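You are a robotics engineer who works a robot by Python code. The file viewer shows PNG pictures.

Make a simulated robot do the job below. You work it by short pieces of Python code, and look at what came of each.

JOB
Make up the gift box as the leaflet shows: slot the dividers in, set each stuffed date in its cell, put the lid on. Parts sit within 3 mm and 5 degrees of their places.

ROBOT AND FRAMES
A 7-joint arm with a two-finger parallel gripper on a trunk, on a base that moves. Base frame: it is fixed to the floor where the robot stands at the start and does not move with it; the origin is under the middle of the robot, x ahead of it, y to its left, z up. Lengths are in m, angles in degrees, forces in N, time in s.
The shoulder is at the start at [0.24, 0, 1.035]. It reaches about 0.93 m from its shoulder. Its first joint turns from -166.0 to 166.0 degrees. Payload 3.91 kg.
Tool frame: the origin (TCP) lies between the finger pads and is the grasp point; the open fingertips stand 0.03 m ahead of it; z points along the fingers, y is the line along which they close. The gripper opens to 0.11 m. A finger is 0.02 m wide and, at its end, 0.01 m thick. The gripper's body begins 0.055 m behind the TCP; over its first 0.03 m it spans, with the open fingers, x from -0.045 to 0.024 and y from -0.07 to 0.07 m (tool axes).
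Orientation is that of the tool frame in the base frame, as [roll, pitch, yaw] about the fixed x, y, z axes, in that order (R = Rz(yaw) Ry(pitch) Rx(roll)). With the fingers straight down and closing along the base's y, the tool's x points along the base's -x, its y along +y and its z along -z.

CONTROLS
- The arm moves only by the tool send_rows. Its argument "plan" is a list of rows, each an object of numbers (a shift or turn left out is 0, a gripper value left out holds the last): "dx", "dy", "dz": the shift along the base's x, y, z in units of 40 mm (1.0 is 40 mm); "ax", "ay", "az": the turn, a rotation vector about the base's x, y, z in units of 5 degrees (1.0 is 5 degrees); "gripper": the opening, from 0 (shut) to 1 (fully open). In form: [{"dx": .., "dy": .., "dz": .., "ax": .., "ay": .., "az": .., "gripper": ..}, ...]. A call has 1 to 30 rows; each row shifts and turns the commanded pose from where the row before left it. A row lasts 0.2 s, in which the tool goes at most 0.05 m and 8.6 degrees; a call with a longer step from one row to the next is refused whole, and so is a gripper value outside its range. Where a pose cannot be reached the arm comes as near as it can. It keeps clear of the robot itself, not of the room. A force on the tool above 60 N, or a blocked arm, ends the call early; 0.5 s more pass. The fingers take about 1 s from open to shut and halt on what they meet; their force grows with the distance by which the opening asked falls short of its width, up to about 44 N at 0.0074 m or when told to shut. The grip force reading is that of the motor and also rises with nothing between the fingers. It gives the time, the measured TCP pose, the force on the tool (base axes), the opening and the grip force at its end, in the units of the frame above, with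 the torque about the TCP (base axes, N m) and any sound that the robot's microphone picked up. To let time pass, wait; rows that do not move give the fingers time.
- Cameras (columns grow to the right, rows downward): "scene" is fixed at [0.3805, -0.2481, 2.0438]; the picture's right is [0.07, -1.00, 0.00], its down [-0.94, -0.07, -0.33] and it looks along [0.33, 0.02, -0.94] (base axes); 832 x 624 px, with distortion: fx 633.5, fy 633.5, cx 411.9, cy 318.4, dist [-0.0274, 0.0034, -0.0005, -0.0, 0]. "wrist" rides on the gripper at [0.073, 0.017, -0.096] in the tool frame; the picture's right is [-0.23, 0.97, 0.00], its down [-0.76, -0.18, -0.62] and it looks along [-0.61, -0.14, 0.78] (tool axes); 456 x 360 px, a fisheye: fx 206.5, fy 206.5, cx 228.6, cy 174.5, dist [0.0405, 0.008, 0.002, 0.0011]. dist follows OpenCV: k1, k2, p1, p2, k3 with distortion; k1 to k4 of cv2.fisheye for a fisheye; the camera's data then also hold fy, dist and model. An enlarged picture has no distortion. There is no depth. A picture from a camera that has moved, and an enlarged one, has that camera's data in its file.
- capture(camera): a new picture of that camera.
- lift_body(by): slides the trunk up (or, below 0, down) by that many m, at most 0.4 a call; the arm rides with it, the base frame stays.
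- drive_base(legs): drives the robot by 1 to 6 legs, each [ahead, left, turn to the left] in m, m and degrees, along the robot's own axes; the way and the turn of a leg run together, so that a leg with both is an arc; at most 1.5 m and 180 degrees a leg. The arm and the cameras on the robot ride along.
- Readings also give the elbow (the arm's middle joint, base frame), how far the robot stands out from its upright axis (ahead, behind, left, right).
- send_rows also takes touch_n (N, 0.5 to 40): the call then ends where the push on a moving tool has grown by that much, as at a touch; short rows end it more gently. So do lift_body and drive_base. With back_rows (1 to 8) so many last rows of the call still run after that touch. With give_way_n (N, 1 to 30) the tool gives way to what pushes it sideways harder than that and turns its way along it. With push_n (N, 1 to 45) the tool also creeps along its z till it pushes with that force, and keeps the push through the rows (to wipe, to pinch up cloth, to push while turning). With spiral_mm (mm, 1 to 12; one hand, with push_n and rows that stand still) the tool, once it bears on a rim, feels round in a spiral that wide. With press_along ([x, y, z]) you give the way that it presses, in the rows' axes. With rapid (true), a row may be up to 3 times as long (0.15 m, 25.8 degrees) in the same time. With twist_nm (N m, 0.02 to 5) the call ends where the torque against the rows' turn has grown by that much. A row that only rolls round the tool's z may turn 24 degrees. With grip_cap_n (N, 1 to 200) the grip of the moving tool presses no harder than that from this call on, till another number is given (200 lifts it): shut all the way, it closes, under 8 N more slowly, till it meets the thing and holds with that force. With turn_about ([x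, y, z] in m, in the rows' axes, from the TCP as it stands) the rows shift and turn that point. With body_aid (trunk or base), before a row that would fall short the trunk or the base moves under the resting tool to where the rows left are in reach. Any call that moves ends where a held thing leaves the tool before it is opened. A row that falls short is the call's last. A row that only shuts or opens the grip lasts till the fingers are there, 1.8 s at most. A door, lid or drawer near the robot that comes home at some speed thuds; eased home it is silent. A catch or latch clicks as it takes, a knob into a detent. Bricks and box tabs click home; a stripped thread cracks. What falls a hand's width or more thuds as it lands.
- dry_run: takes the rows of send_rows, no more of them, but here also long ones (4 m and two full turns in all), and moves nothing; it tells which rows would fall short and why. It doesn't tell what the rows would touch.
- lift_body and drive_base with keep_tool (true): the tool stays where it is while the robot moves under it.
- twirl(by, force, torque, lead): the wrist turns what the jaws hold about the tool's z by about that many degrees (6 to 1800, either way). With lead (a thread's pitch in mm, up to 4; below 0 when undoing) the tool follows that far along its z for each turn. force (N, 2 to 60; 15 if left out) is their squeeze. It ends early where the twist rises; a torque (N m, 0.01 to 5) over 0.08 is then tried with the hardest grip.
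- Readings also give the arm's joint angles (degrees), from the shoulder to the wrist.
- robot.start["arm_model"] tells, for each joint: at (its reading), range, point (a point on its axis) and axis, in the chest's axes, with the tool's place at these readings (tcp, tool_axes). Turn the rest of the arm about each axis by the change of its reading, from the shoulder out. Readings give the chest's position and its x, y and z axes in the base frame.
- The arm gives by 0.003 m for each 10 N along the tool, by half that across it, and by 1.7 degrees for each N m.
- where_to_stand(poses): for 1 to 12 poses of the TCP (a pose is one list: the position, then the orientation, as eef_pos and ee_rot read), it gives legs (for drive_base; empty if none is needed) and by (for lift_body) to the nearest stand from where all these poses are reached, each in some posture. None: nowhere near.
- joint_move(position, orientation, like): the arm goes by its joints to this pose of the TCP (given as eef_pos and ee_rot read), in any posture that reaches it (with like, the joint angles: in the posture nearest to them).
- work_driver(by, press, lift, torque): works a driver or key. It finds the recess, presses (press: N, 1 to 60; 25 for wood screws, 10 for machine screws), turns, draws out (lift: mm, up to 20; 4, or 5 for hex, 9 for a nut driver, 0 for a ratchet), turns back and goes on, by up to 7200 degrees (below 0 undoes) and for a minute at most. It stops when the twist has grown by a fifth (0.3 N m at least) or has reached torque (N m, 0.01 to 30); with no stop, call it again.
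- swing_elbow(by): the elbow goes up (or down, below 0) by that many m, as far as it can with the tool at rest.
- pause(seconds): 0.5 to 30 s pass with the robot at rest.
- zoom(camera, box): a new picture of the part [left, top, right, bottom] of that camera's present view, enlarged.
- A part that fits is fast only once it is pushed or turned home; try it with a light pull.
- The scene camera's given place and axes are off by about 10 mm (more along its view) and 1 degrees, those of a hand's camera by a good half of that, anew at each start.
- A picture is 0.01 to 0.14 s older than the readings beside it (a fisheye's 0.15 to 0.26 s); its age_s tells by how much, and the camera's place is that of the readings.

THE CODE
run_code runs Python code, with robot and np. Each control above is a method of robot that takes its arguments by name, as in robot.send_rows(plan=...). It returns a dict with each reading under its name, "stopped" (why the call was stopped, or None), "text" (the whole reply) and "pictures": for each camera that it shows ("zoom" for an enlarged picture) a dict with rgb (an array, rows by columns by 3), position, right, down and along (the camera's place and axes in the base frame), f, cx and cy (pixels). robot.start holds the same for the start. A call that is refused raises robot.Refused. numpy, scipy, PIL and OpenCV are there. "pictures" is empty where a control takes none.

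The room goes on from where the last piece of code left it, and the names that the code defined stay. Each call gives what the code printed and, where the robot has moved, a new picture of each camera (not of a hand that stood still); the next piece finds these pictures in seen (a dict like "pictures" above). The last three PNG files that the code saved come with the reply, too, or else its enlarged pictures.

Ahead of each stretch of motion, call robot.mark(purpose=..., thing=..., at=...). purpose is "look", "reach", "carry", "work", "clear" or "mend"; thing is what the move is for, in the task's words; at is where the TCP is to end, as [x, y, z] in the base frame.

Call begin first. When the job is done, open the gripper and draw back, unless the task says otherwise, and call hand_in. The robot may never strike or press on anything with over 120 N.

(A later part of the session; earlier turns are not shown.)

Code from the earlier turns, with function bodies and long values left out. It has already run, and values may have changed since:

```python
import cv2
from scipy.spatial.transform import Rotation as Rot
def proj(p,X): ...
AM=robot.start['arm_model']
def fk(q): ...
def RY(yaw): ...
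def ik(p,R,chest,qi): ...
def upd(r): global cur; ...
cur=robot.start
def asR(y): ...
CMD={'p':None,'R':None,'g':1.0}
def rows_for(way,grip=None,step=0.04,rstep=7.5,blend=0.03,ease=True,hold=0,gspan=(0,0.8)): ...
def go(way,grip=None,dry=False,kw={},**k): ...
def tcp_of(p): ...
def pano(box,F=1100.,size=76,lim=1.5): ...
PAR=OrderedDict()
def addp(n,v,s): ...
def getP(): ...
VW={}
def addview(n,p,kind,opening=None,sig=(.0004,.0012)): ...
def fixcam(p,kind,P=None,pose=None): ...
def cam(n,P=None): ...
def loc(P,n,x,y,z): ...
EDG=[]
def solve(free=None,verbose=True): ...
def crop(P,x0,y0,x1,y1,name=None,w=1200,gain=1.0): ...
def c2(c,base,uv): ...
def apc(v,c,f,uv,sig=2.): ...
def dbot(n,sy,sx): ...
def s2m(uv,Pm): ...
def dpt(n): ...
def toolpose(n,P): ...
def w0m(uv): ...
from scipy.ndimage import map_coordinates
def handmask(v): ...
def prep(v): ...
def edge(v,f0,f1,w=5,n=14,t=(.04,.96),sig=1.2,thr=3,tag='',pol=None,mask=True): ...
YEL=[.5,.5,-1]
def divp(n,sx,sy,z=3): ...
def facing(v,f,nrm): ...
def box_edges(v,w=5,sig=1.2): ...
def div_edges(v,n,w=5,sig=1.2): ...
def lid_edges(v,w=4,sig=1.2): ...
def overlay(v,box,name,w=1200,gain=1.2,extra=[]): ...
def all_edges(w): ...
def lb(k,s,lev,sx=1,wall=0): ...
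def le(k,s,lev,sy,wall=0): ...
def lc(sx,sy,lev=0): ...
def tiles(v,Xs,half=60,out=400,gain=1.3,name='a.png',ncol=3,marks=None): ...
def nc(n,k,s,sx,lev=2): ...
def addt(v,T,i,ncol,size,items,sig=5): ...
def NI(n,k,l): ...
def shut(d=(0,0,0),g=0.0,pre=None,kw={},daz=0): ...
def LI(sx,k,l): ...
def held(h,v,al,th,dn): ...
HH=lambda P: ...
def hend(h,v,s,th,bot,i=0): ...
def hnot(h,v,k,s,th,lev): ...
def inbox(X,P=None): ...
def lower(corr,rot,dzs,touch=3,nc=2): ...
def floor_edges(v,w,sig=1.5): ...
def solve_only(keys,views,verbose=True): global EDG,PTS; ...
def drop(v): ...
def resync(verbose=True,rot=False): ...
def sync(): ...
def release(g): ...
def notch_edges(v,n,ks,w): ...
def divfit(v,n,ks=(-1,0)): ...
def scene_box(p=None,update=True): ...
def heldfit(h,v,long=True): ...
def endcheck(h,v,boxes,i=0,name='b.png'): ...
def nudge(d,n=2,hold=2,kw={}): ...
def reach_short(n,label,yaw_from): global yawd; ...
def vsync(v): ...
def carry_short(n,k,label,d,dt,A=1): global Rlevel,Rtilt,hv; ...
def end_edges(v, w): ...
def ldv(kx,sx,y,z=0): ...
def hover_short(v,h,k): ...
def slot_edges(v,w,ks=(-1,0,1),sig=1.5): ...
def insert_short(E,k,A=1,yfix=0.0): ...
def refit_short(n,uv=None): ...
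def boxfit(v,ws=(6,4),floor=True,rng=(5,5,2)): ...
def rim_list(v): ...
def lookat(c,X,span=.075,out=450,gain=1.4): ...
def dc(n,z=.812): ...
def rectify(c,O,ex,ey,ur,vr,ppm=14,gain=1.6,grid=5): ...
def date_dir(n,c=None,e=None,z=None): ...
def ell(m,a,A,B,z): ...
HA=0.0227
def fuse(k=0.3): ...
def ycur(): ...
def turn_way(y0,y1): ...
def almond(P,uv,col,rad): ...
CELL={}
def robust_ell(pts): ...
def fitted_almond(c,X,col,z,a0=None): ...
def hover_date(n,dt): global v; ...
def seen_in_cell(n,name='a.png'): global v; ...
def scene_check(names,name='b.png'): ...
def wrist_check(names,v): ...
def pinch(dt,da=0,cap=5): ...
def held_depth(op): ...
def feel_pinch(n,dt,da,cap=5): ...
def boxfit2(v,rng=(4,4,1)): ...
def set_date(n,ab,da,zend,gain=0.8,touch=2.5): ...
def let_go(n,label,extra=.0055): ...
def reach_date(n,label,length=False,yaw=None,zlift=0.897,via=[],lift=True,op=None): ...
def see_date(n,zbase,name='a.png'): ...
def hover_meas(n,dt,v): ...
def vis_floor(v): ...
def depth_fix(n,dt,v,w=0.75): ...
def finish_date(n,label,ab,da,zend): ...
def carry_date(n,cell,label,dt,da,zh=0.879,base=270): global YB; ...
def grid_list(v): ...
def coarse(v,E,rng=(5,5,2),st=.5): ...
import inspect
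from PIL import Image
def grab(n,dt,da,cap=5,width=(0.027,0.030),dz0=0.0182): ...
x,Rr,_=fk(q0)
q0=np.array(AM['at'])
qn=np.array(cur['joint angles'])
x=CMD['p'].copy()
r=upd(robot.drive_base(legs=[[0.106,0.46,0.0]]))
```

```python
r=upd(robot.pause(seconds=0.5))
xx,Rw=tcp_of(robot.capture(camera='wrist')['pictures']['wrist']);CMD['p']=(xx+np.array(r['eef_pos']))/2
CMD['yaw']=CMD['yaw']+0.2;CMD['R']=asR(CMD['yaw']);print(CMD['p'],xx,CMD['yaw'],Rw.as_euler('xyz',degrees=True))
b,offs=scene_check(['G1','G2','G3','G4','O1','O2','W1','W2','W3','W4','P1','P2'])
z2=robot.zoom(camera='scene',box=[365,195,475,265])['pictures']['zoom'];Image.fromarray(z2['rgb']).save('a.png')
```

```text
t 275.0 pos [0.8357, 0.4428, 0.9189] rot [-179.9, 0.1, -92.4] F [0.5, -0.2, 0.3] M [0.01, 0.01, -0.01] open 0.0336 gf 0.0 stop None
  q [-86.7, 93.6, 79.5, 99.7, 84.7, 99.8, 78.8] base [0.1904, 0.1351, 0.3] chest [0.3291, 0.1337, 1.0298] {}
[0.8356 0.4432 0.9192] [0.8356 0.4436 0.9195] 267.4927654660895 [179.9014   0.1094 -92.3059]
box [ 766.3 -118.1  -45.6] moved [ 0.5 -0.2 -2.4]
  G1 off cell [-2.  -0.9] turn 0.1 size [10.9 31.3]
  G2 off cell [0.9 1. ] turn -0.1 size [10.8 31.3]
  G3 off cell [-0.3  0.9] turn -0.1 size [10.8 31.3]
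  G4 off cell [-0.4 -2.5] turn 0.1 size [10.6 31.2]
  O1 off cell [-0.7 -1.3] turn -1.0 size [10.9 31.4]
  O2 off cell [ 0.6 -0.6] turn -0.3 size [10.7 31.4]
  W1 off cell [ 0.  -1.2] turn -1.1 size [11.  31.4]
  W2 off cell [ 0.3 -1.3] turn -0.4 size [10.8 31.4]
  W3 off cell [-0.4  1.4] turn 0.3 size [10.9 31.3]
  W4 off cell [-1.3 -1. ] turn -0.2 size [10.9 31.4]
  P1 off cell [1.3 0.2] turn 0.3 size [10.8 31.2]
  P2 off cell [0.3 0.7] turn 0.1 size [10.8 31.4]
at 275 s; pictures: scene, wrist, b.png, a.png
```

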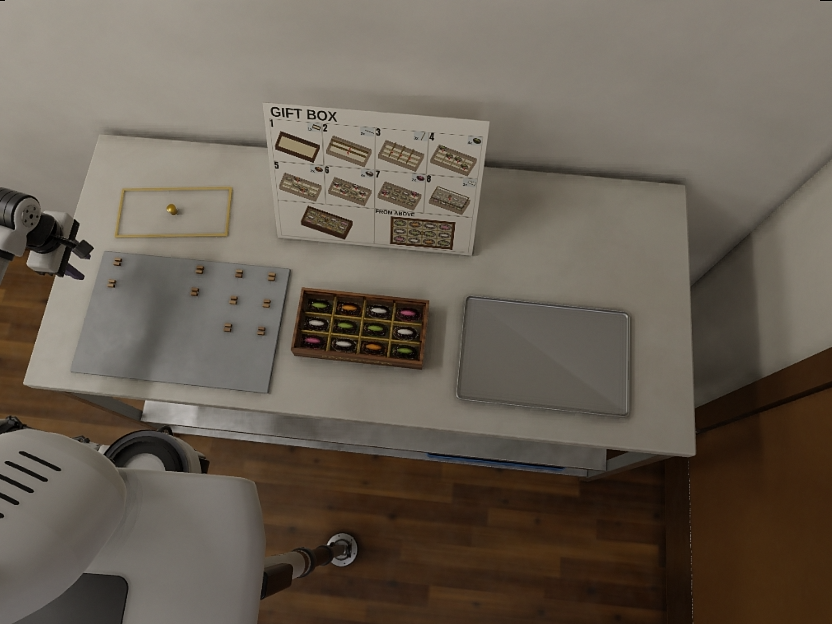

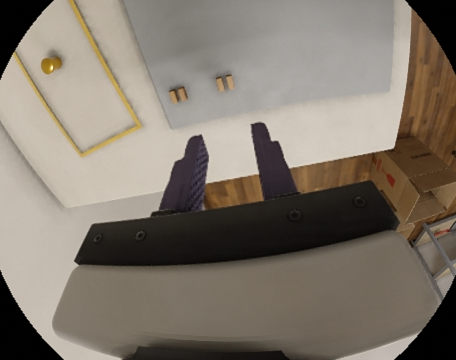

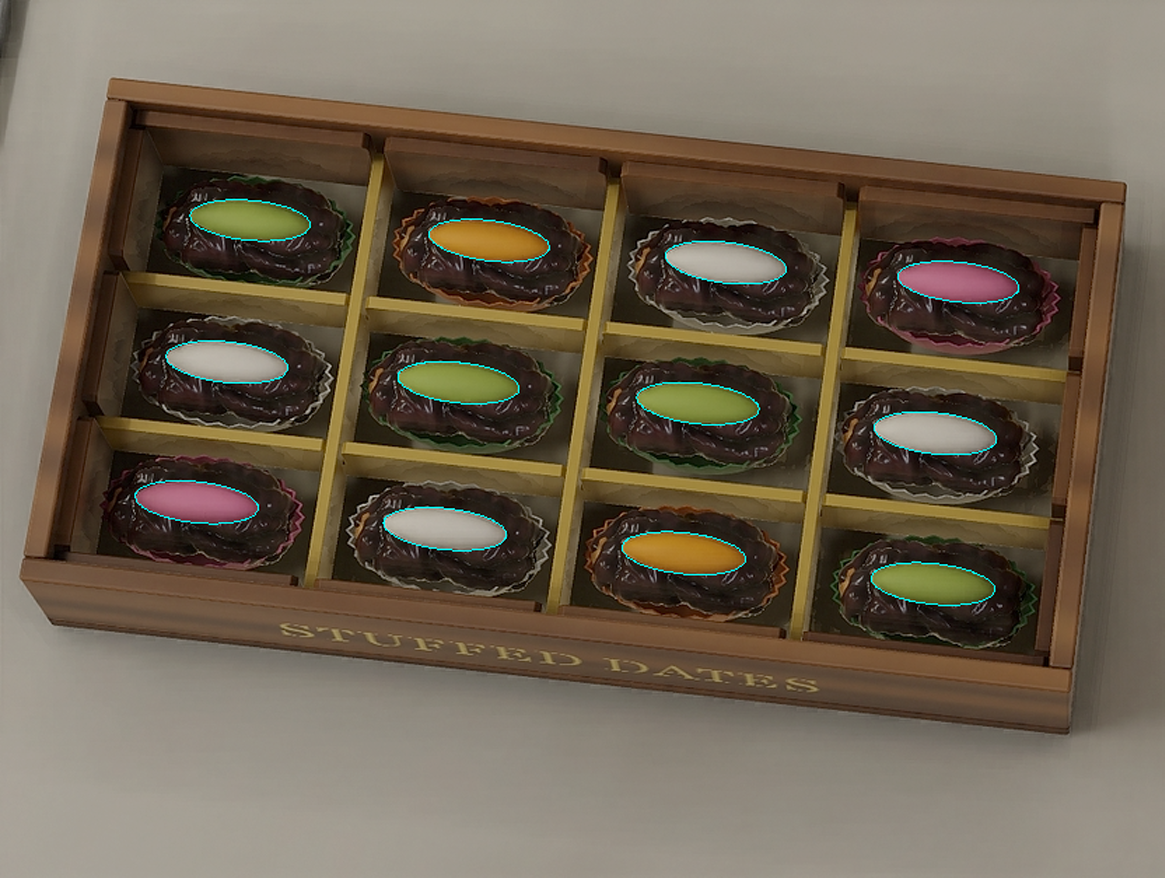

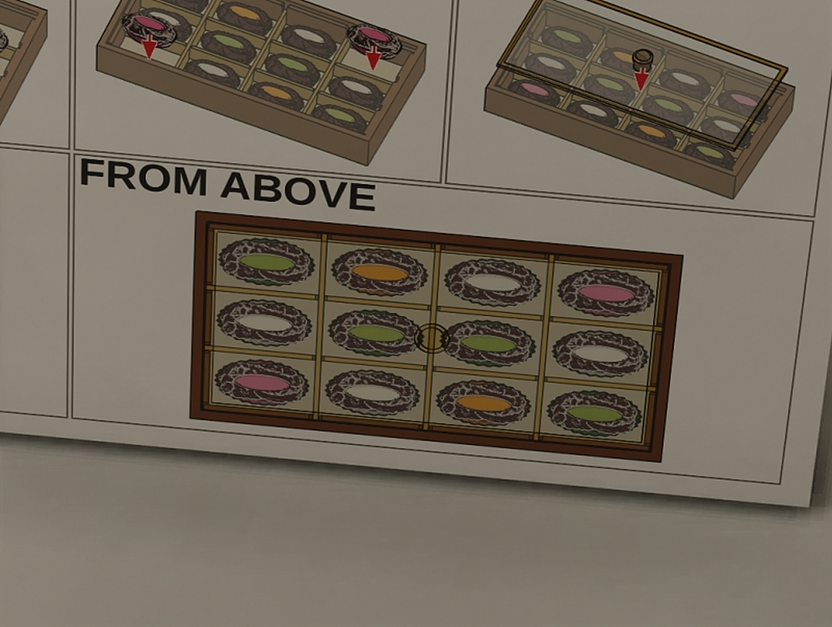

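```python
Pn=dict(getP());Pn['box']=b;Rb=Rot.from_euler('z',b[2]);ex=Rb.apply([0,-1,0]);ey=Rb.apply([-1,0,0])
ims=[]
for n,bx in [('G4',[345,305,455,390]),('G1',[275,270,385,355])]:
    c=fixcam(robot.zoom(camera='scene',box=bx)['pictures']['zoom'],'s')
    z=Pn['lin'][3]+HA;O=loc(Pn,'box',CELL[n][0]/1000,CELL[n][1]/1000,z)
    m,a,sz,e,cs=fitted_almond(c,O,n[0],z,88.);print(n,(inbox(np.r_[m,z],Pn)*1000)[:2]-CELL[n],sz*1000)
    # profiles across the dividers and walls in the box frame
    def prof(pts): 
        U=proj(c,pts.reshape(-1,3));return np.stack([map_coordinates(c['rgb'][...,j].astype(float),[U[:,1],U[:,0]],order=1) for j in range(3)],1).reshape(pts.shape[0],pts.shape[1],3).mean(1)
    def edges(axis,rng,other,z,w=(.3,.5,.2)):
        s=np.arange(rng[0],rng[1],.05);o=np.linspace(*other,15)
        pts=np.array([[loc(Pn,'box',(a_ if axis==0 else b_)/1000,(b_ if axis==0 else a_)/1000,z) for b_ in o] for a_ in s])
        g=prof(pts)@np.array(w);d=(g[8:]-g[:-8]);ss=s[4:-4]
        from scipy.signal import find_peaks
        k,_=find_peaks(np.abs(d),height=3,prominence=2);return [(round(ss[i],2),int(d[i])) for i in k]
    sy=np.sign(CELL[n][1]);sx=np.sign(CELL[n][0])
    print(' short divider',edges(1,sorted([sy*55,sy*67]),(sx*26,sx*50),0.827))
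    print(' long divider',edges(0,sorted([sx*13,sx*25]),(sy*68,sy*112),0.827))
    print(' end wall',edges(1,sorted([sy*118,sy*134]),(sx*25,sx*50),0.8425))
    print(' long wall',edges(0,sorted([sx*56,sx*70]),(sy*68,sy*112),0.8425))
    ims.append(rectify(c,O,ex,ey,(-42,42),(-30,30),ppm=11))
Image.fromarray(np.vstack(ims)).save('a.png')
```

```text
G4 [-0.5413 -2.5517] [10.659  31.1456]
 short divider [(np.float64(-65.15), 5), (np.float64(-64.75), -3), (np.float64(-64.25), 29), (np.float64(-62.55), 25), (np.float64(-60.25), 11), (np.float64(-59.75), -73), (np.float64(-59.2), 8), (np.float64(-56.7), 7), (np.float64(-55.75), -3)]
 long divider [(np.float64(-21.15), 33), (np.float64(-20.6), -3), (np.float64(-18.8), 4), (np.float64(-18.2), -62), (np.float64(-17.6), 14), (np.float64(-16.5), 6), (np.float64(-15.75), -5), (np.float64(-14.2), -5)]
 end wall [(np.float64(-132.45), -6), (np.float64(-131.7), 19), (np.float64(-131.15), -31), (np.float64(-130.5), 17), (np.float64(-126.05), 12), (np.float64(-125.15), -41), (np.float64(-124.65), 9), (np.float64(-121.8), 7), (np.float64(-121.25), -12)]
 long wall [(np.float64(-66.9), -6), (np.float64(-66.25), 18), (np.float64(-65.7), -4), (np.float64(-60.9), -27), (np.float64(-60.3), 6), (np.float64(-58.5), -15), (np.float64(-57.6), 3), (np.float64(-56.8), 7)]
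G1 [-1.9492 -0.8533] [10.8068 31.1352]
 short divider [(np.float64(55.95), 25), (np.float64(56.95), 5), (np.float64(58.65), 5), (np.float64(59.2), -7), (np.float64(59.7), 25), (np.float64(61.95), 9), (np.float64(62.5), -69), (np.float64(63.1), 7)]
 long divider [(np.float64(15.5), 3), (np.float64(17.65), -4), (np.float64(18.25), 39), (np.float64(18.8), -3), (np.float64(20.55), 4), (np.float64(21.2), -65), (np.float64(24.1), -5)]
 end wall [(np.float64(118.7), -11), (np.float64(119.15), 7), (np.float64(119.7), -4), (np.float64(125.0), 21), (np.float64(129.15), 6), (np.float64(129.95), 38), (np.float64(130.5), -5)]
 long wall [(np.float64(59.2), -18), (np.float64(60.5), 5), (np.float64(61.6), 25), (np.float64(62.55), -5), (np.float64(66.75), -16), (np.float64(67.3), 45)]
at 275 s; pictures: a.png
```

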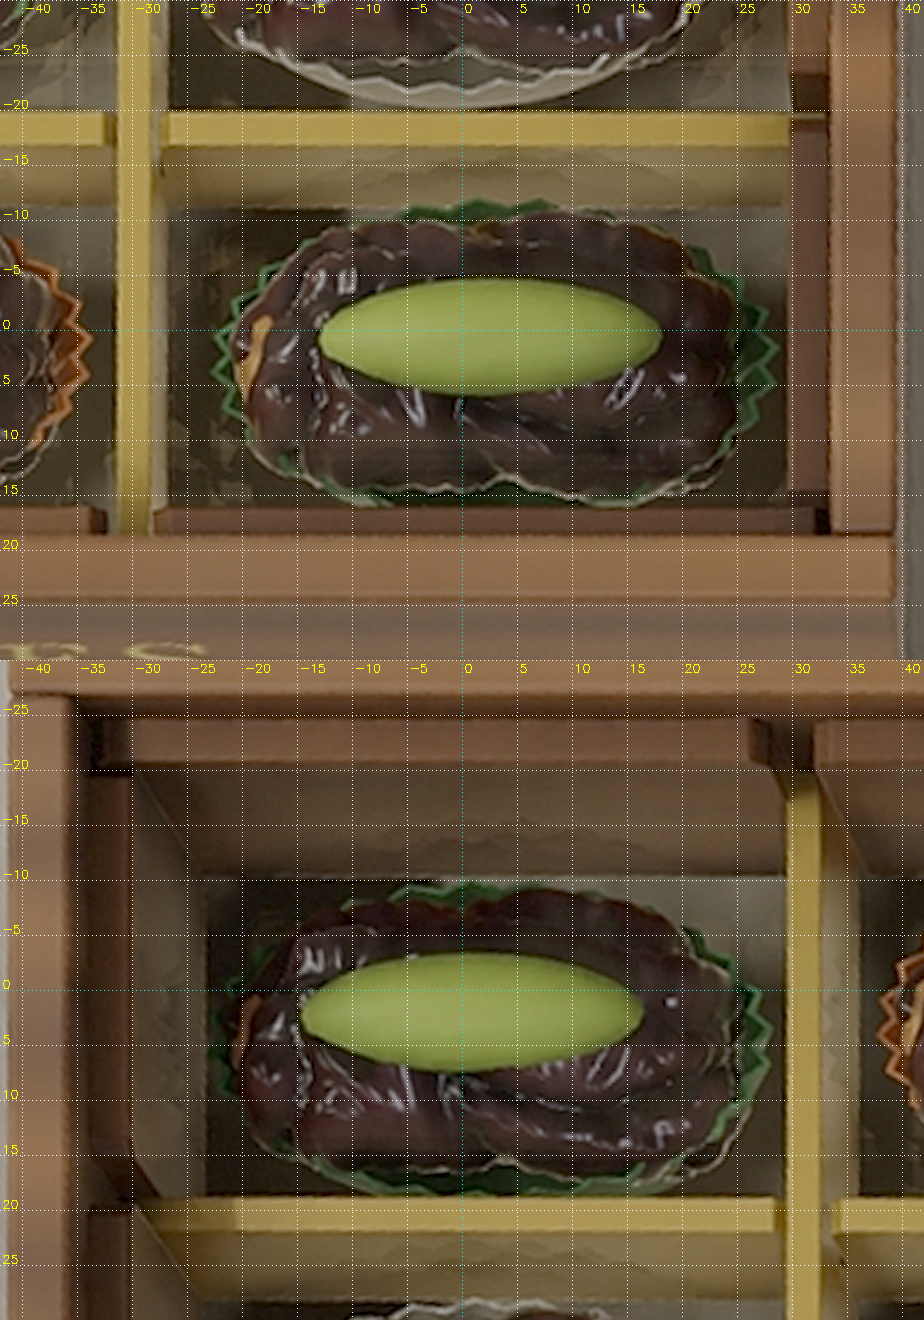

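```python
LY=197.3;tg=np.array([1.0133,0.3225,0.8368])
robot.mark(purpose='reach',thing='lid',at=[float(t) for t in tg])
way=[([tg[0],tg[1],0.885],LY),(tg,LY)]
rows,_,_=rows_for(way,blend=0.02,hold=2);t=robot.dry_run(plan=rows)['text'];print(t)
if 'every row' in t:
    go(way,blend=0.02,hold=2);CMD['yaw']=LY;fuse()
    pw=pano([20,0,440,230]);Image.fromarray(cv2.resize(pw['rgb'],None,fx=1200/pw['rgb'].shape[1],fy=1200/pw['rgb'].shape[1],interpolation=cv2.INTER_AREA)).save('a.png');print(pw['rgb'].shape)
```

```text
every row is in reach
t 277.9 pos [1.0146, 0.3227, 0.837] rot [179.9, -0.1, -162.4] F [0.3, -0.4, 0.2] M [0.03, -0.01, -0.03] open 0.0336 gf 0.0 stop None
  q [-54.9, 89.1, 87.2, 74.7, 91.5, 92.6, 143.0] base [0.1904, 0.1351, 0.3] chest [0.3293, 0.1348, 1.0304] {}
  err mm [1.3 0.2 0.2] deg [0.07 0.13 0.3 ]
  reading-cmd mm [ 0.7  0.  -0.3] rot [0.05 0.23 0.24]
(4007, 3300, 3)
at 278 s; pictures: scene, wrist, a.png
```

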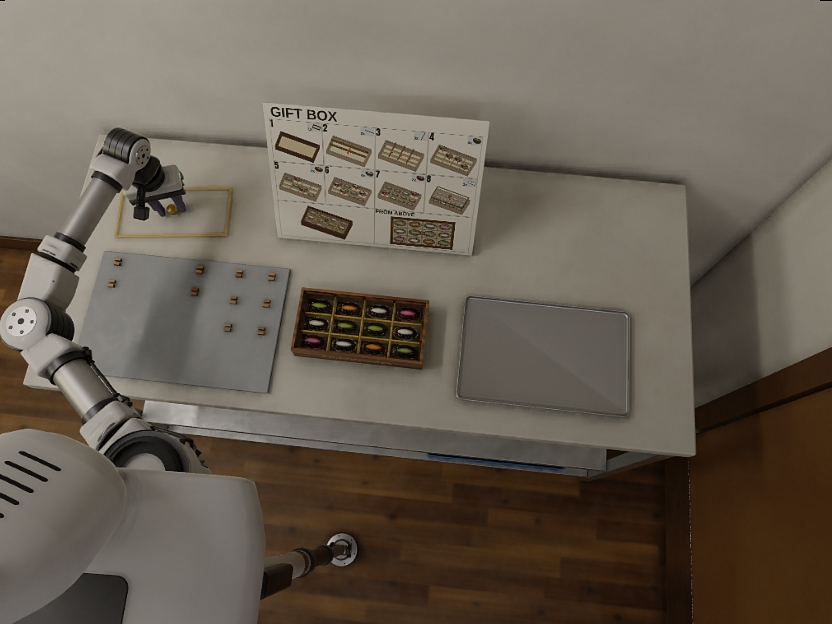

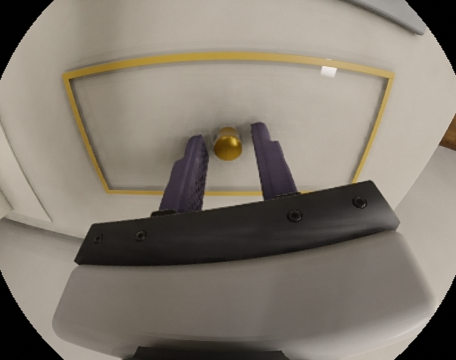

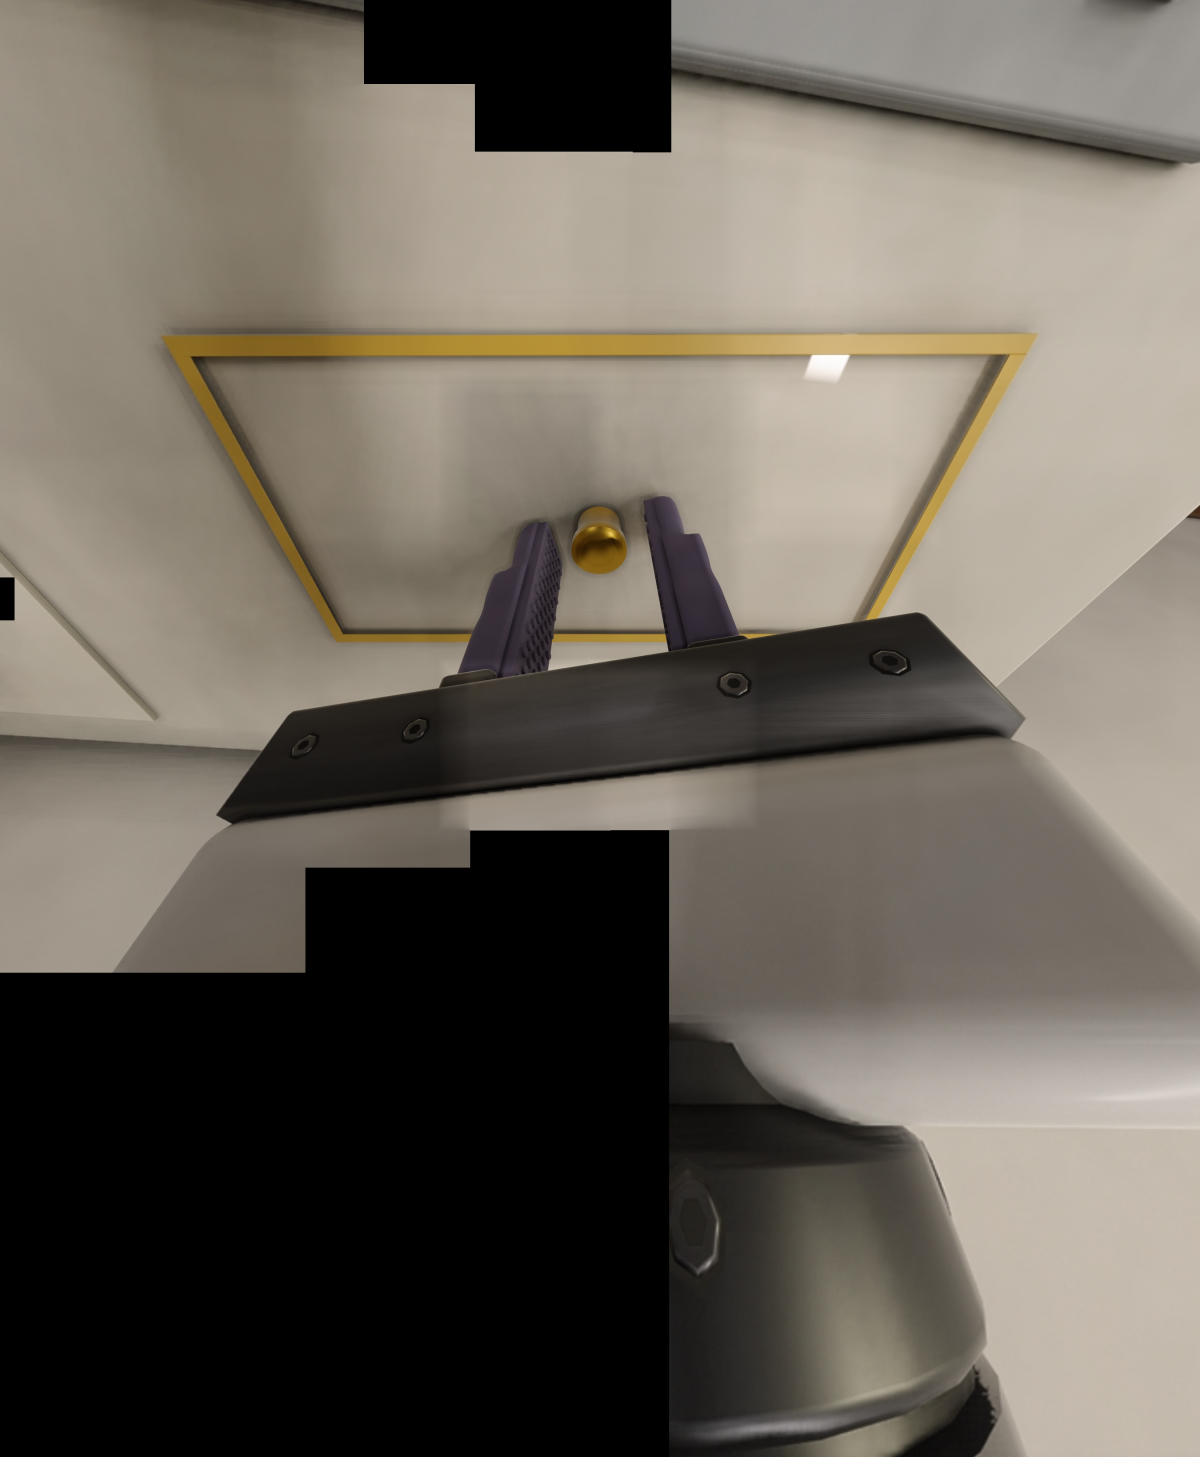

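```python
def lidpose(v,P):
    x,R=toolpose(v,P);h=P['hl'];return x+R@h[:3],R@Rot.from_rotvec(h[3:]).as_matrix()@RL0
RL0=asR(193.0).inv().as_matrix()   # lid axes in the tool frame
def hlc(v,sx,sy,ins=0,dz=0):
    def f(P):
        o,R=lidpose(v,P);d=P['lidd'];return o+R@np.array([sx*(d[0]/2-ins*d[3]),sy*(d[1]/2-ins*d[3]),dz])
    return f
addp('hl',[0,0,0.0345,0,0,0],[.004,.004,.003,.02,.02,.03])
SIDES=[((1,1),(1,-1)),((1,-1),(-1,-1)),((-1,-1),(-1,1)),((-1,1),(1,1))]
def droptag(v,tags):
    global EDG
    EDG=[e for e in EDG if not(e[0]==v and e[5][:3] in tags)]
def edge_s(v,f0,f1,inside,w,n=24,t=(.05,.95),sig=1.2,thr=3,tag='',pol=YEL):
    "edge whose bright (pol) side faces the point inside(P)"
    prep(v);P=getP();c=cam(v);A,B=f0(P),f1(P);g=VW[v]['g'];H,W=g.shape[:2]
    X=A+np.outer(np.linspace(*t,n),B-A);U=proj(c,X);d=proj(c,X+(B-A)*1e-3)-U;d/=np.linalg.norm(d,axis=1,keepdims=True);out=[]
    Ui=proj(c,X+inside*1e-3)-U
    for u,dd,ui in zip(U,d,Ui):
        if not(w+8<u[0]<W-w-8 and w+8<u[1]<H-w-8) or VW[v]['m'][int(u[1]),int(u[0])]: continue
        nn=np.array([-dd[1],dd[0]]);nn*=np.sign(nn@ui);s=np.arange(-w-1,w+1.01,.25);a=np.arange(-5,5.1,1)
        Q=u+s[:,None,None]*nn+a[None,:,None]*dd
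        pr=np.stack([map_coordinates(g[...,j],[Q[...,1],Q[...,0]],order=1).mean(1) for j in range(3)],1)
        gm=((pr[8:]-pr[:-8])/2)@np.array(pol,float);ss=s[4:-4];i=int(np.argmax(gm))
        if gm[i]<thr or i==0 or i==len(gm)-1: continue
        j=np.arange(max(0,i-4),min(len(gm),i+5));ww=np.maximum(gm[j]-.7*gm[i],0);out.append(u+nn*(ww@ss[j])/ww.sum())
    if len(out)>=3: EDG.append((v,f0,f1,np.array(out),sig*np.sqrt(len(out)/4),tag))
def lidfit(v,ws=(30,10,5),keys=['hl'],pol=YEL):
    for i,w in enumerate(ws):
        droptag(v,['lid']);o,R=lidpose(v,getP())
        for a,b_ in SIDES:
            nin=-R@np.array([(a[0]+b_[0])/2,(a[1]+b_[1])/2,0])
            edge_s(v,hlc(v,*a,0),hlc(v,*b_,0),nin,w,tag='lido',pol=pol);edge_s(v,hlc(v,*a,1),hlc(v,*b_,1),-nin,w,tag='lidi',pol=pol)
        rest=[e for e in EDG if e[0]==v and e[5][:3]!='lid'];droptag(v,[e[5][:3] for e in rest])
        solve_only(keys,[v],verbose=i==len(ws)-1);EDG.extend(rest)
    o,R=lidpose(v,getP());print('  lid',o.round(4),Rot.from_matrix(R).as_euler('xyz',degrees=True).round(2))
print(YEL)
addview('l1',pw,'w',cur['opening'],sig=(.001,.0015));lidfit('l1')
cr=overlay('l1',(350,800,2950,1900),'a.png',1400)
```

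```text
[0.5, 0.5, -1]
hl [ 1.4 -0.3 34.1  1.1 -4.   1.3] +- [0.1 0.2 0.1 2.  2.2 0.6]
[('lido', 5, -0.0, 0.1), ('lidi', 5, 0.0, 0.1), ('lido', 24, -0.5, 0.1), ('lidi', 24, 0.5, 0.1), ('lido', 24, -0.2, 0.2), ('lidi', 24, 0.2, 0.3), ('lido', 16, -0.3, 0.1), ('lidi', 16, 0.3, 0.2)] []
  lid [1.0121 0.3216 0.8019] [ 0.05 -0.01  4.46]
at 278 s; pictures: a.png
```

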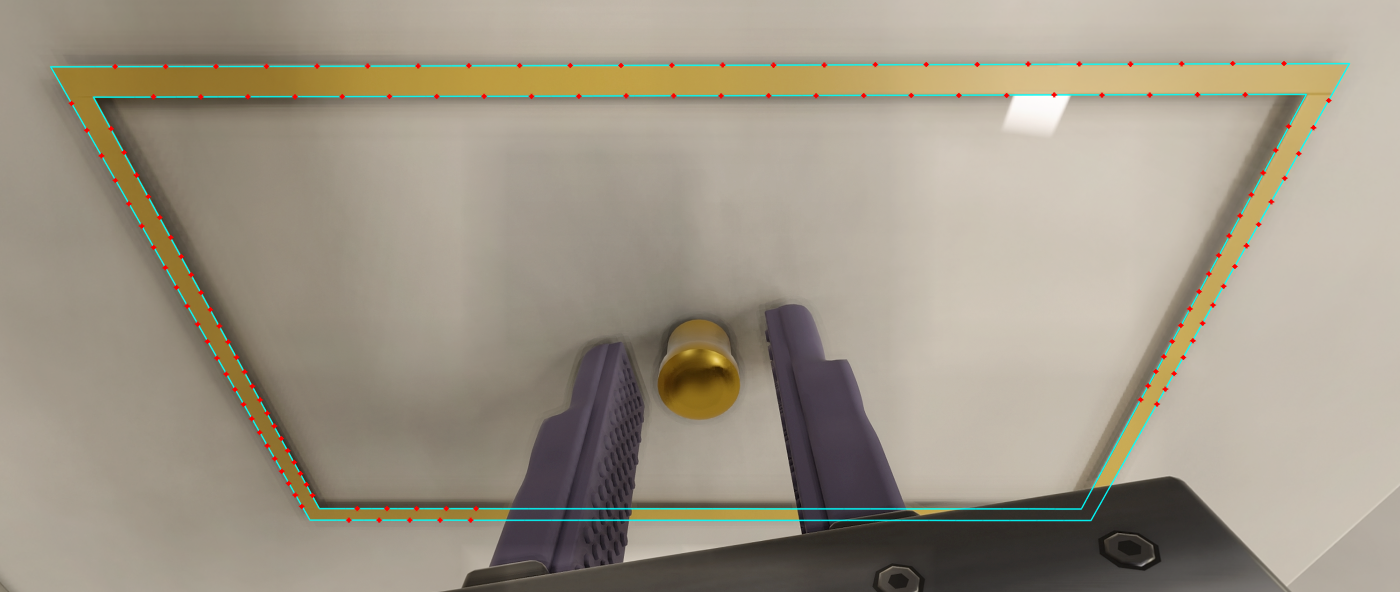

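```python
r=upd(robot.send_rows(plan=[dict(gripper=0.0),dict(dx=0.),dict(dx=0.)],grip_cap_n=25));CMD['g']=0
fuse(.2)
addview('l2',pano([45,30,415,215]),'w',cur['opening'],sig=(.001,.0015));lidfit('l2',ws=(15,6,4))
cr=overlay('l2',(350,400,2950,1900),'a.png',1200)
```

```text
t 279.7 pos [1.0145, 0.3226, 0.8373] rot [179.9, -0.1, -162.4] F [-0.3, -0.1, -0.1] M [0.0, 0.01, -0.03] open 0.0179 gf 25.7 stop None
  q [-54.9, 89.2, 87.2, 74.8, 91.5, 92.6, 142.9] base [0.1904, 0.1351, 0.3] chest [0.3292, 0.1347, 1.0304] {}
  reading-cmd mm [ 0.3 -0.1  0.1] rot [0.04 0.2  0.3 ]
hl [ 1.6 -0.2 33.8 -0.3 -2.5  3.4] +- [0.1 0.3 0.1 2.1 2.3 0.7]
[('lido', 5, -0.1, 0.1), ('lidi', 6, 0.1, 0.2), ('lido', 24, -0.5, 0.1), ('lidi', 24, 0.5, 0.1), ('lido', 24, -0.2, 0.4), ('lidi', 24, 0.2, 0.3), ('lido', 15, -0.3, 0.1), ('lidi', 16, 0.3, 0.3)] []
  lid [1.0118 0.3216 0.8025] [0.1  0.07 4.4 ]
at 280 s; pictures: scene, wrist, a.png
```

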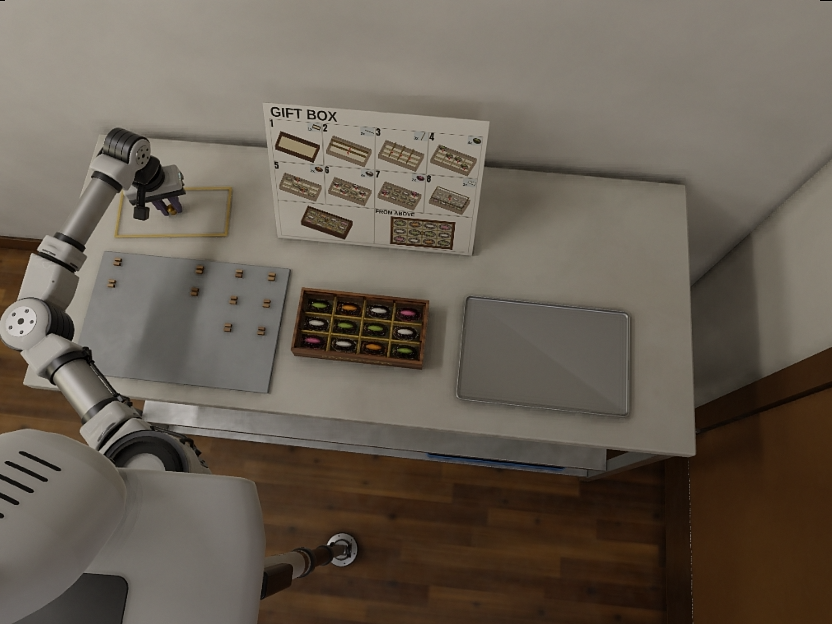

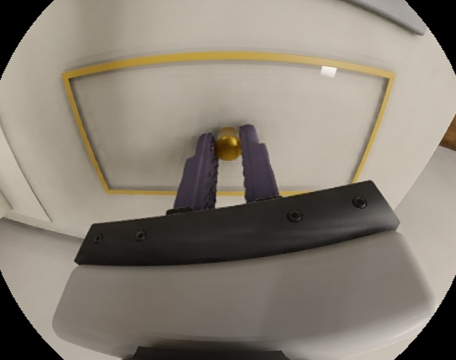

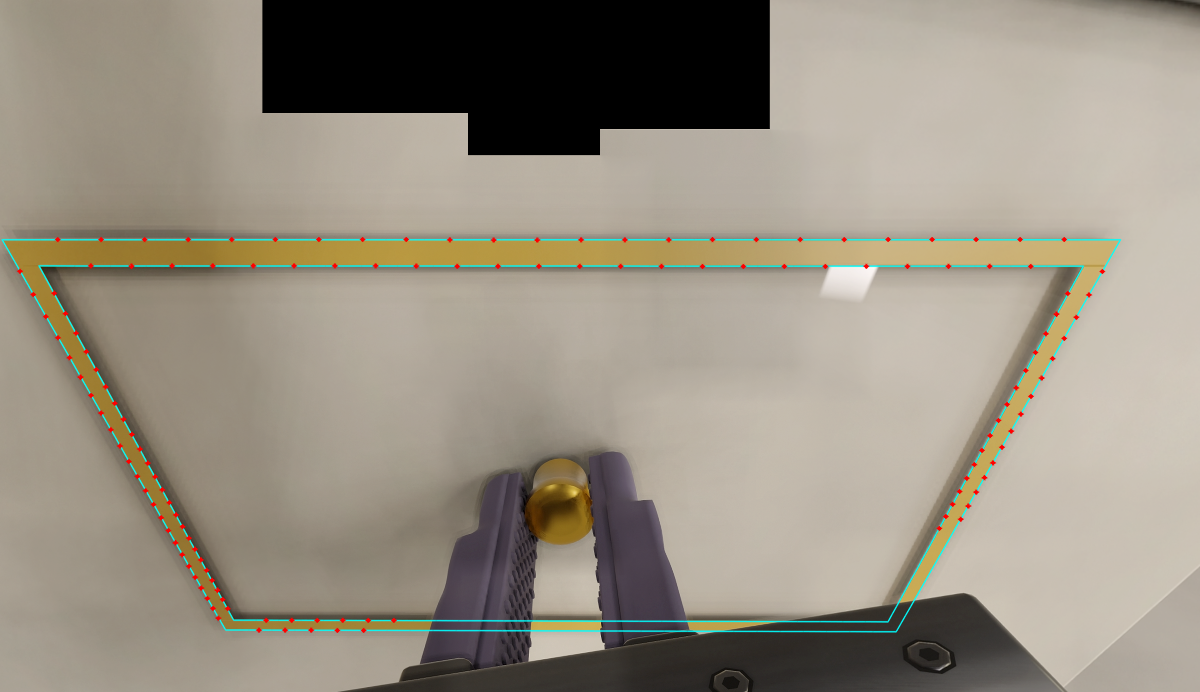

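```python
P=getP();h=P['hl'];Rl=Rot.from_rotvec(h[3:])*Rot.from_matrix(RL0)
yaw=np.degrees(P['box'][2])+193.0+np.degrees(h[5])-0.1
print((asR(yaw)*Rl).as_euler('xyz',degrees=True),np.degrees(P['box'][2]))
o=asR(yaw).apply(h[:3]);hv=np.r_[P['box'][:2],0.8555]-o;print(hv,yaw)
robot.mark(purpose='carry',thing='lid',at=[float(hv[0]),float(hv[1]),0.8742])
x=CMD['p'].copy()
way=[([x[0],x[1],0.885],CMD['yaw']),([0.86,0.22,0.91],194.5),([hv[0],hv[1],0.91],yaw),(hv,yaw)]
rows,_,_=rows_for(way,blend=0.03,hold=2,step=0.035);t=robot.dry_run(plan=rows)['text'];print(len(rows),t)
if 'every row' in t:
    go(way,blend=0.03,hold=2,step=0.035);CMD['yaw']=yaw;fuse()
    addview('l3',pano([45,30,415,215]),'w',cur['opening'],sig=(.001,.0015));lidfit('l3',ws=(15,6,4))
    cr=overlay('l3',(200,500,3100,1900),'a.png',1450)
```

```text
[ 0.0469 -0.1338 -2.5767] -2.4766901640404275
[ 0.7674 -0.1174  0.8893] 190.6157621636069
20 every row is in reach
t 283.8 pos [0.7679, -0.1166, 0.8896] rot [-179.8, 0.2, -169.2] F [0.4, 0.2, -1.2] M [-0.01, -0.04, 0.01] open 0.0179 gf 25.3 stop None
  q [-23.3, 97.4, 84.1, 119.1, 80.9, 91.4, 73.0] base [0.1904, 0.1351, 0.3] chest [0.3289, 0.1352, 1.0298] {}
  err mm [0.5 0.8 0.3] deg [-0.16 -0.23  0.18]
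  reading-cmd mm [0.2 0.7 0.7] rot [-0.06 -0.21  0.4 ]
hl [ 1.6 -0.2 33.8  0.  -2.2  3.3] +- [0.1 0.3 0.1 2.1 2.3 0.7]
[('lido', 5, -0.2, 0.2), ('lidi', 6, 0.2, 0.2), ('lido', 24, -0.5, 0.1), ('lidi', 24, 0.6, 0.1), ('lido', 24, -0.3, 0.4), ('lidi', 24, 0.4, 0.3), ('lido', 15, -0.7, 0.1), ('lidi', 16, 0.7, 0.4)] []
  lid [ 0.7659 -0.1173  0.8565] [-0.02 -0.34 -2.17]
at 284 s; pictures: scene, wrist, a.png
```

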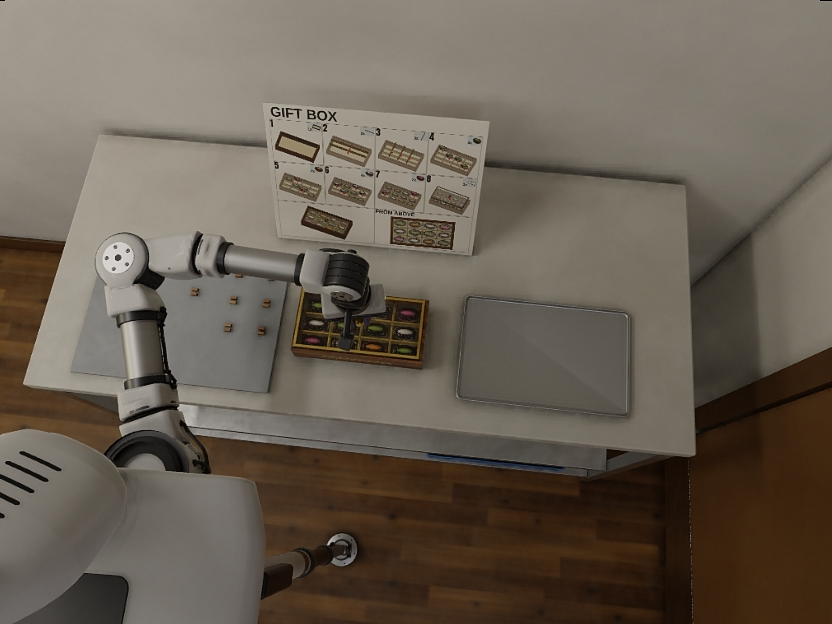

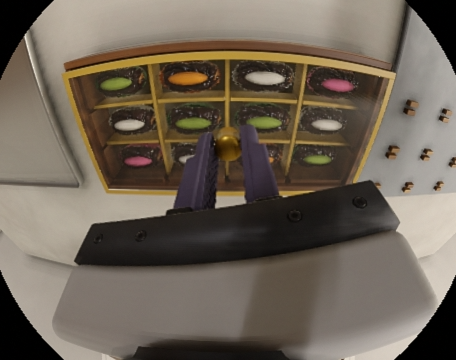

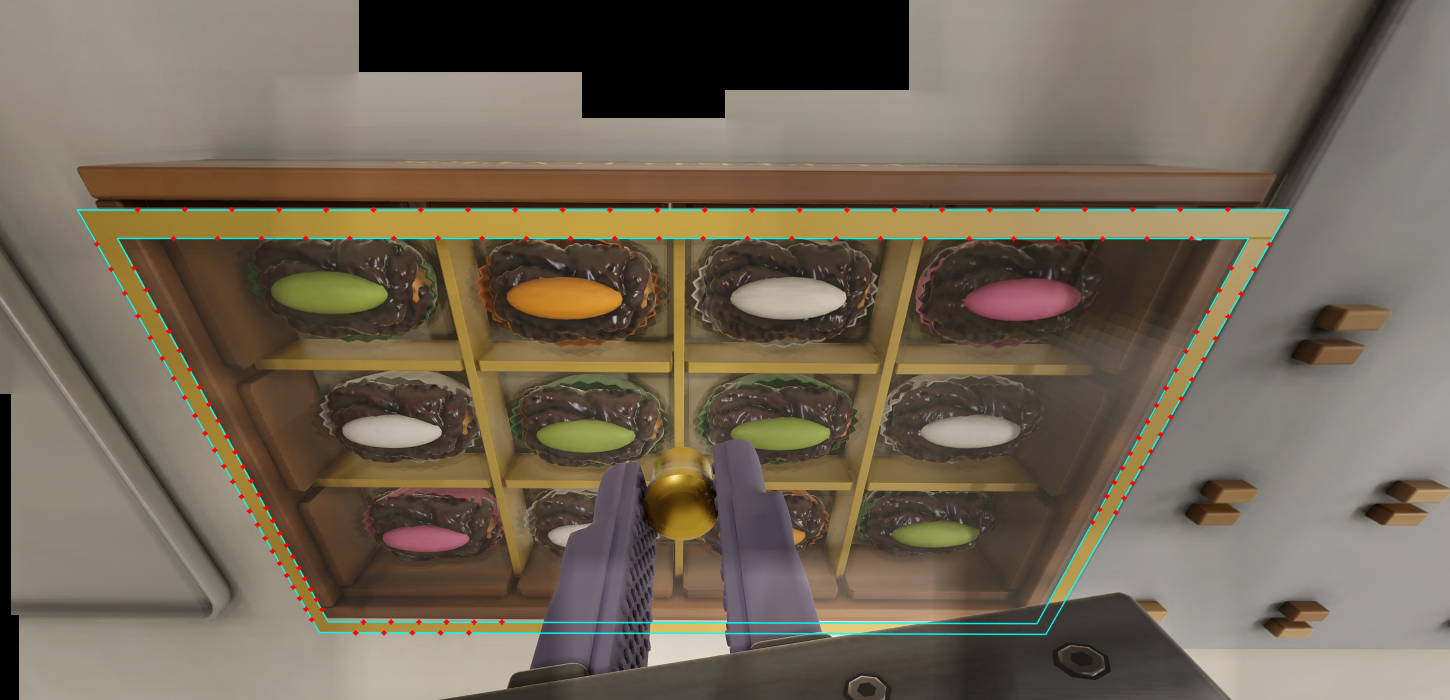

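```python
def bp(x,y,z): return lambda P:loc(P,'box',x,y,z)
def model_lines(P):
    a,b_,zr,w=P['boxd'];a/=2;b_/=2;L=[]
    for s in(1,-1):
        for i in(0,w):
            L+=[(loc(P,'box',s*(a-i),-b_+i,zr),loc(P,'box',s*(a-i),b_-i,zr)),(loc(P,'box',-a+i,s*(b_-i),zr),loc(P,'box',a-i,s*(b_-i),zr))]
    return L
droptag('l3',['lid'])
ims=[]
for bx in [(300,780,900,1130),(2350,780,2950,1130),(650,1500,1250,1850),(2100,1400,2700,1750)]:
    cr=overlay('l3',bx,'a.png',700,gain=1.6,extra=model_lines(getP()));ims.append(np.array(Image.open('a.png')))
Image.fromarray(np.vstack([np.hstack(ims[:2]),np.hstack(ims[2:])])).save('a.png')
```

```text
at 284 s; pictures: a.png
```

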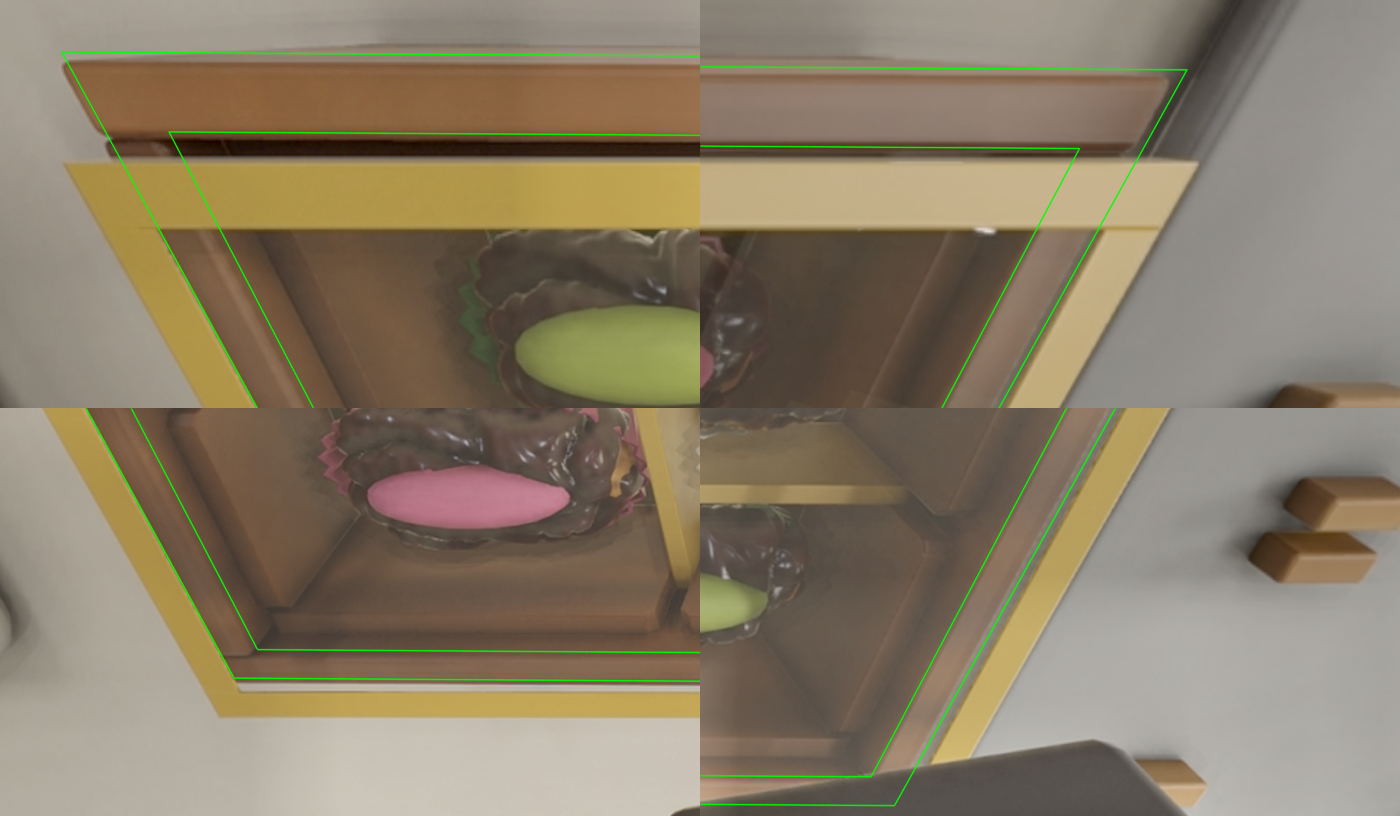

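```python
BRN=[.3,-.3,-.9]
def box_under_lid(v,ws=(16,8,5),back=True):
    PAR['v_'+v][0][:]=0;PAR['v_'+v][2][:]=[.002,.002,.0015,.003,.003,.006]
    for i,w in enumerate(ws):
        drop(v);P=getP();a,b_,zr,wl=P['boxd'];a/=2;b_/=2;Rb=Rot.from_euler('z',P['box'][2]).as_matrix();ex,ey=Rb[:,0],Rb[:,1]
        edge_s(v,bp(-a,-b_,zr),bp(-a,b_,zr),ex,w,pol=BRN,thr=1.5,tag='f_out',sig=1.5)
        edge_s(v,bp(-a+wl,-b_+wl,zr),bp(-a+wl,b_-wl,zr),-ex,min(w,8),pol=[.6,.3,.1],thr=2,tag='f_in',sig=1.5)
        for s in(1,-1): edge_s(v,bp(-a,s*b_,zr),bp(-a+wl,s*b_,zr),-s*ey,w,n=5,t=(.25,.75),pol=[.6,-.4,-.7] if s==-1 else [1,-.3,-.7],thr=.6,tag='end%d'%s,sig=1.5)
        if back: edge_s(v,bp(a,-b_,zr),bp(a,-.04,zr),-ex,min(w,6),n=10,pol=BRN,thr=2,tag='b_out',sig=1.5)
        zd=P['lin'][3]+HH(P)-.0003
        for k in(-1,0,1):
            y=k*P['lin'][5];cb=inbox(cam(v)['position'])
            for s in((np.sign(y-cb[1]),) if k else (1,-1)): edge_s(v,bp(-.05,y+s*.0015,zd),bp(.05 if k else -.005,y+s*.0015,zd),-s*ey,min(w,10),n=12,thr=1.5,tag='sdiv',sig=4)
        for k in(-1,1): edge_s(v,bp(k*.0195+.0015,-.115,zd),bp(k*.0195+.0015,.115,zd),-ex,min(w,10),n=20,thr=1.5,tag='ldiv',sig=4)
        solve_only(['v_'+v],[v],verbose=i==len(ws)-1)
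    return lid_in_box(v)
def lid_in_box(v):
    P=getP();o,R=lidpose(v,P);Rb=Rot.from_euler('z',P['box'][2]);e=(Rb.inv()*Rot.from_matrix(R)).as_euler('xyz',degrees=True);ob=inbox(o)*1000
    print('  lid in box',ob.round(2),'rot',e.round(2));return ob,e
ob,e=box_under_lid('l3')
def four(v):
    ims=[]
    for bx in [(300,780,900,1130),(2350,780,2950,1130),(650,1500,1250,1850),(2100,1400,2700,1750)]:
        cr=overlay(v,bx,'a.png',700,gain=1.6);ims.append(np.array(Image.open('a.png')))
    Image.fromarray(np.vstack([np.hstack(ims[:2]),np.hstack(ims[2:])])).save('a.png')
four('l3')
```

```text
v_l3 [-0.5  0.3 -0.1  3.4  0.4 -0.2] +- [0.1 0.2 0.1 1.5 1.6 0.7]
[('f_out', 24, 0.5, 0.4), ('f_in', 19, -0.5, 0.3), ('end1', 5, 0.3, 0.1), ('end-1', 5, 0.2, 0.1), ('b_out', 8, -0.1, 0.2), ('sdiv', 12, 0.9, 0.3), ('sdiv', 12, -0.8, 0.2), ('sdiv', 12, -0.8, 0.2), ('sdiv', 12, -3.1, 0.3), ('ldiv', 18, -0.5, 0.9), ('ldiv', 12, 0.0, 1.0)] []
  lid in box [ -0.48   0.99 856.42] rot [ 0.17 -0.31  0.29]
at 284 s; pictures: a.png
```

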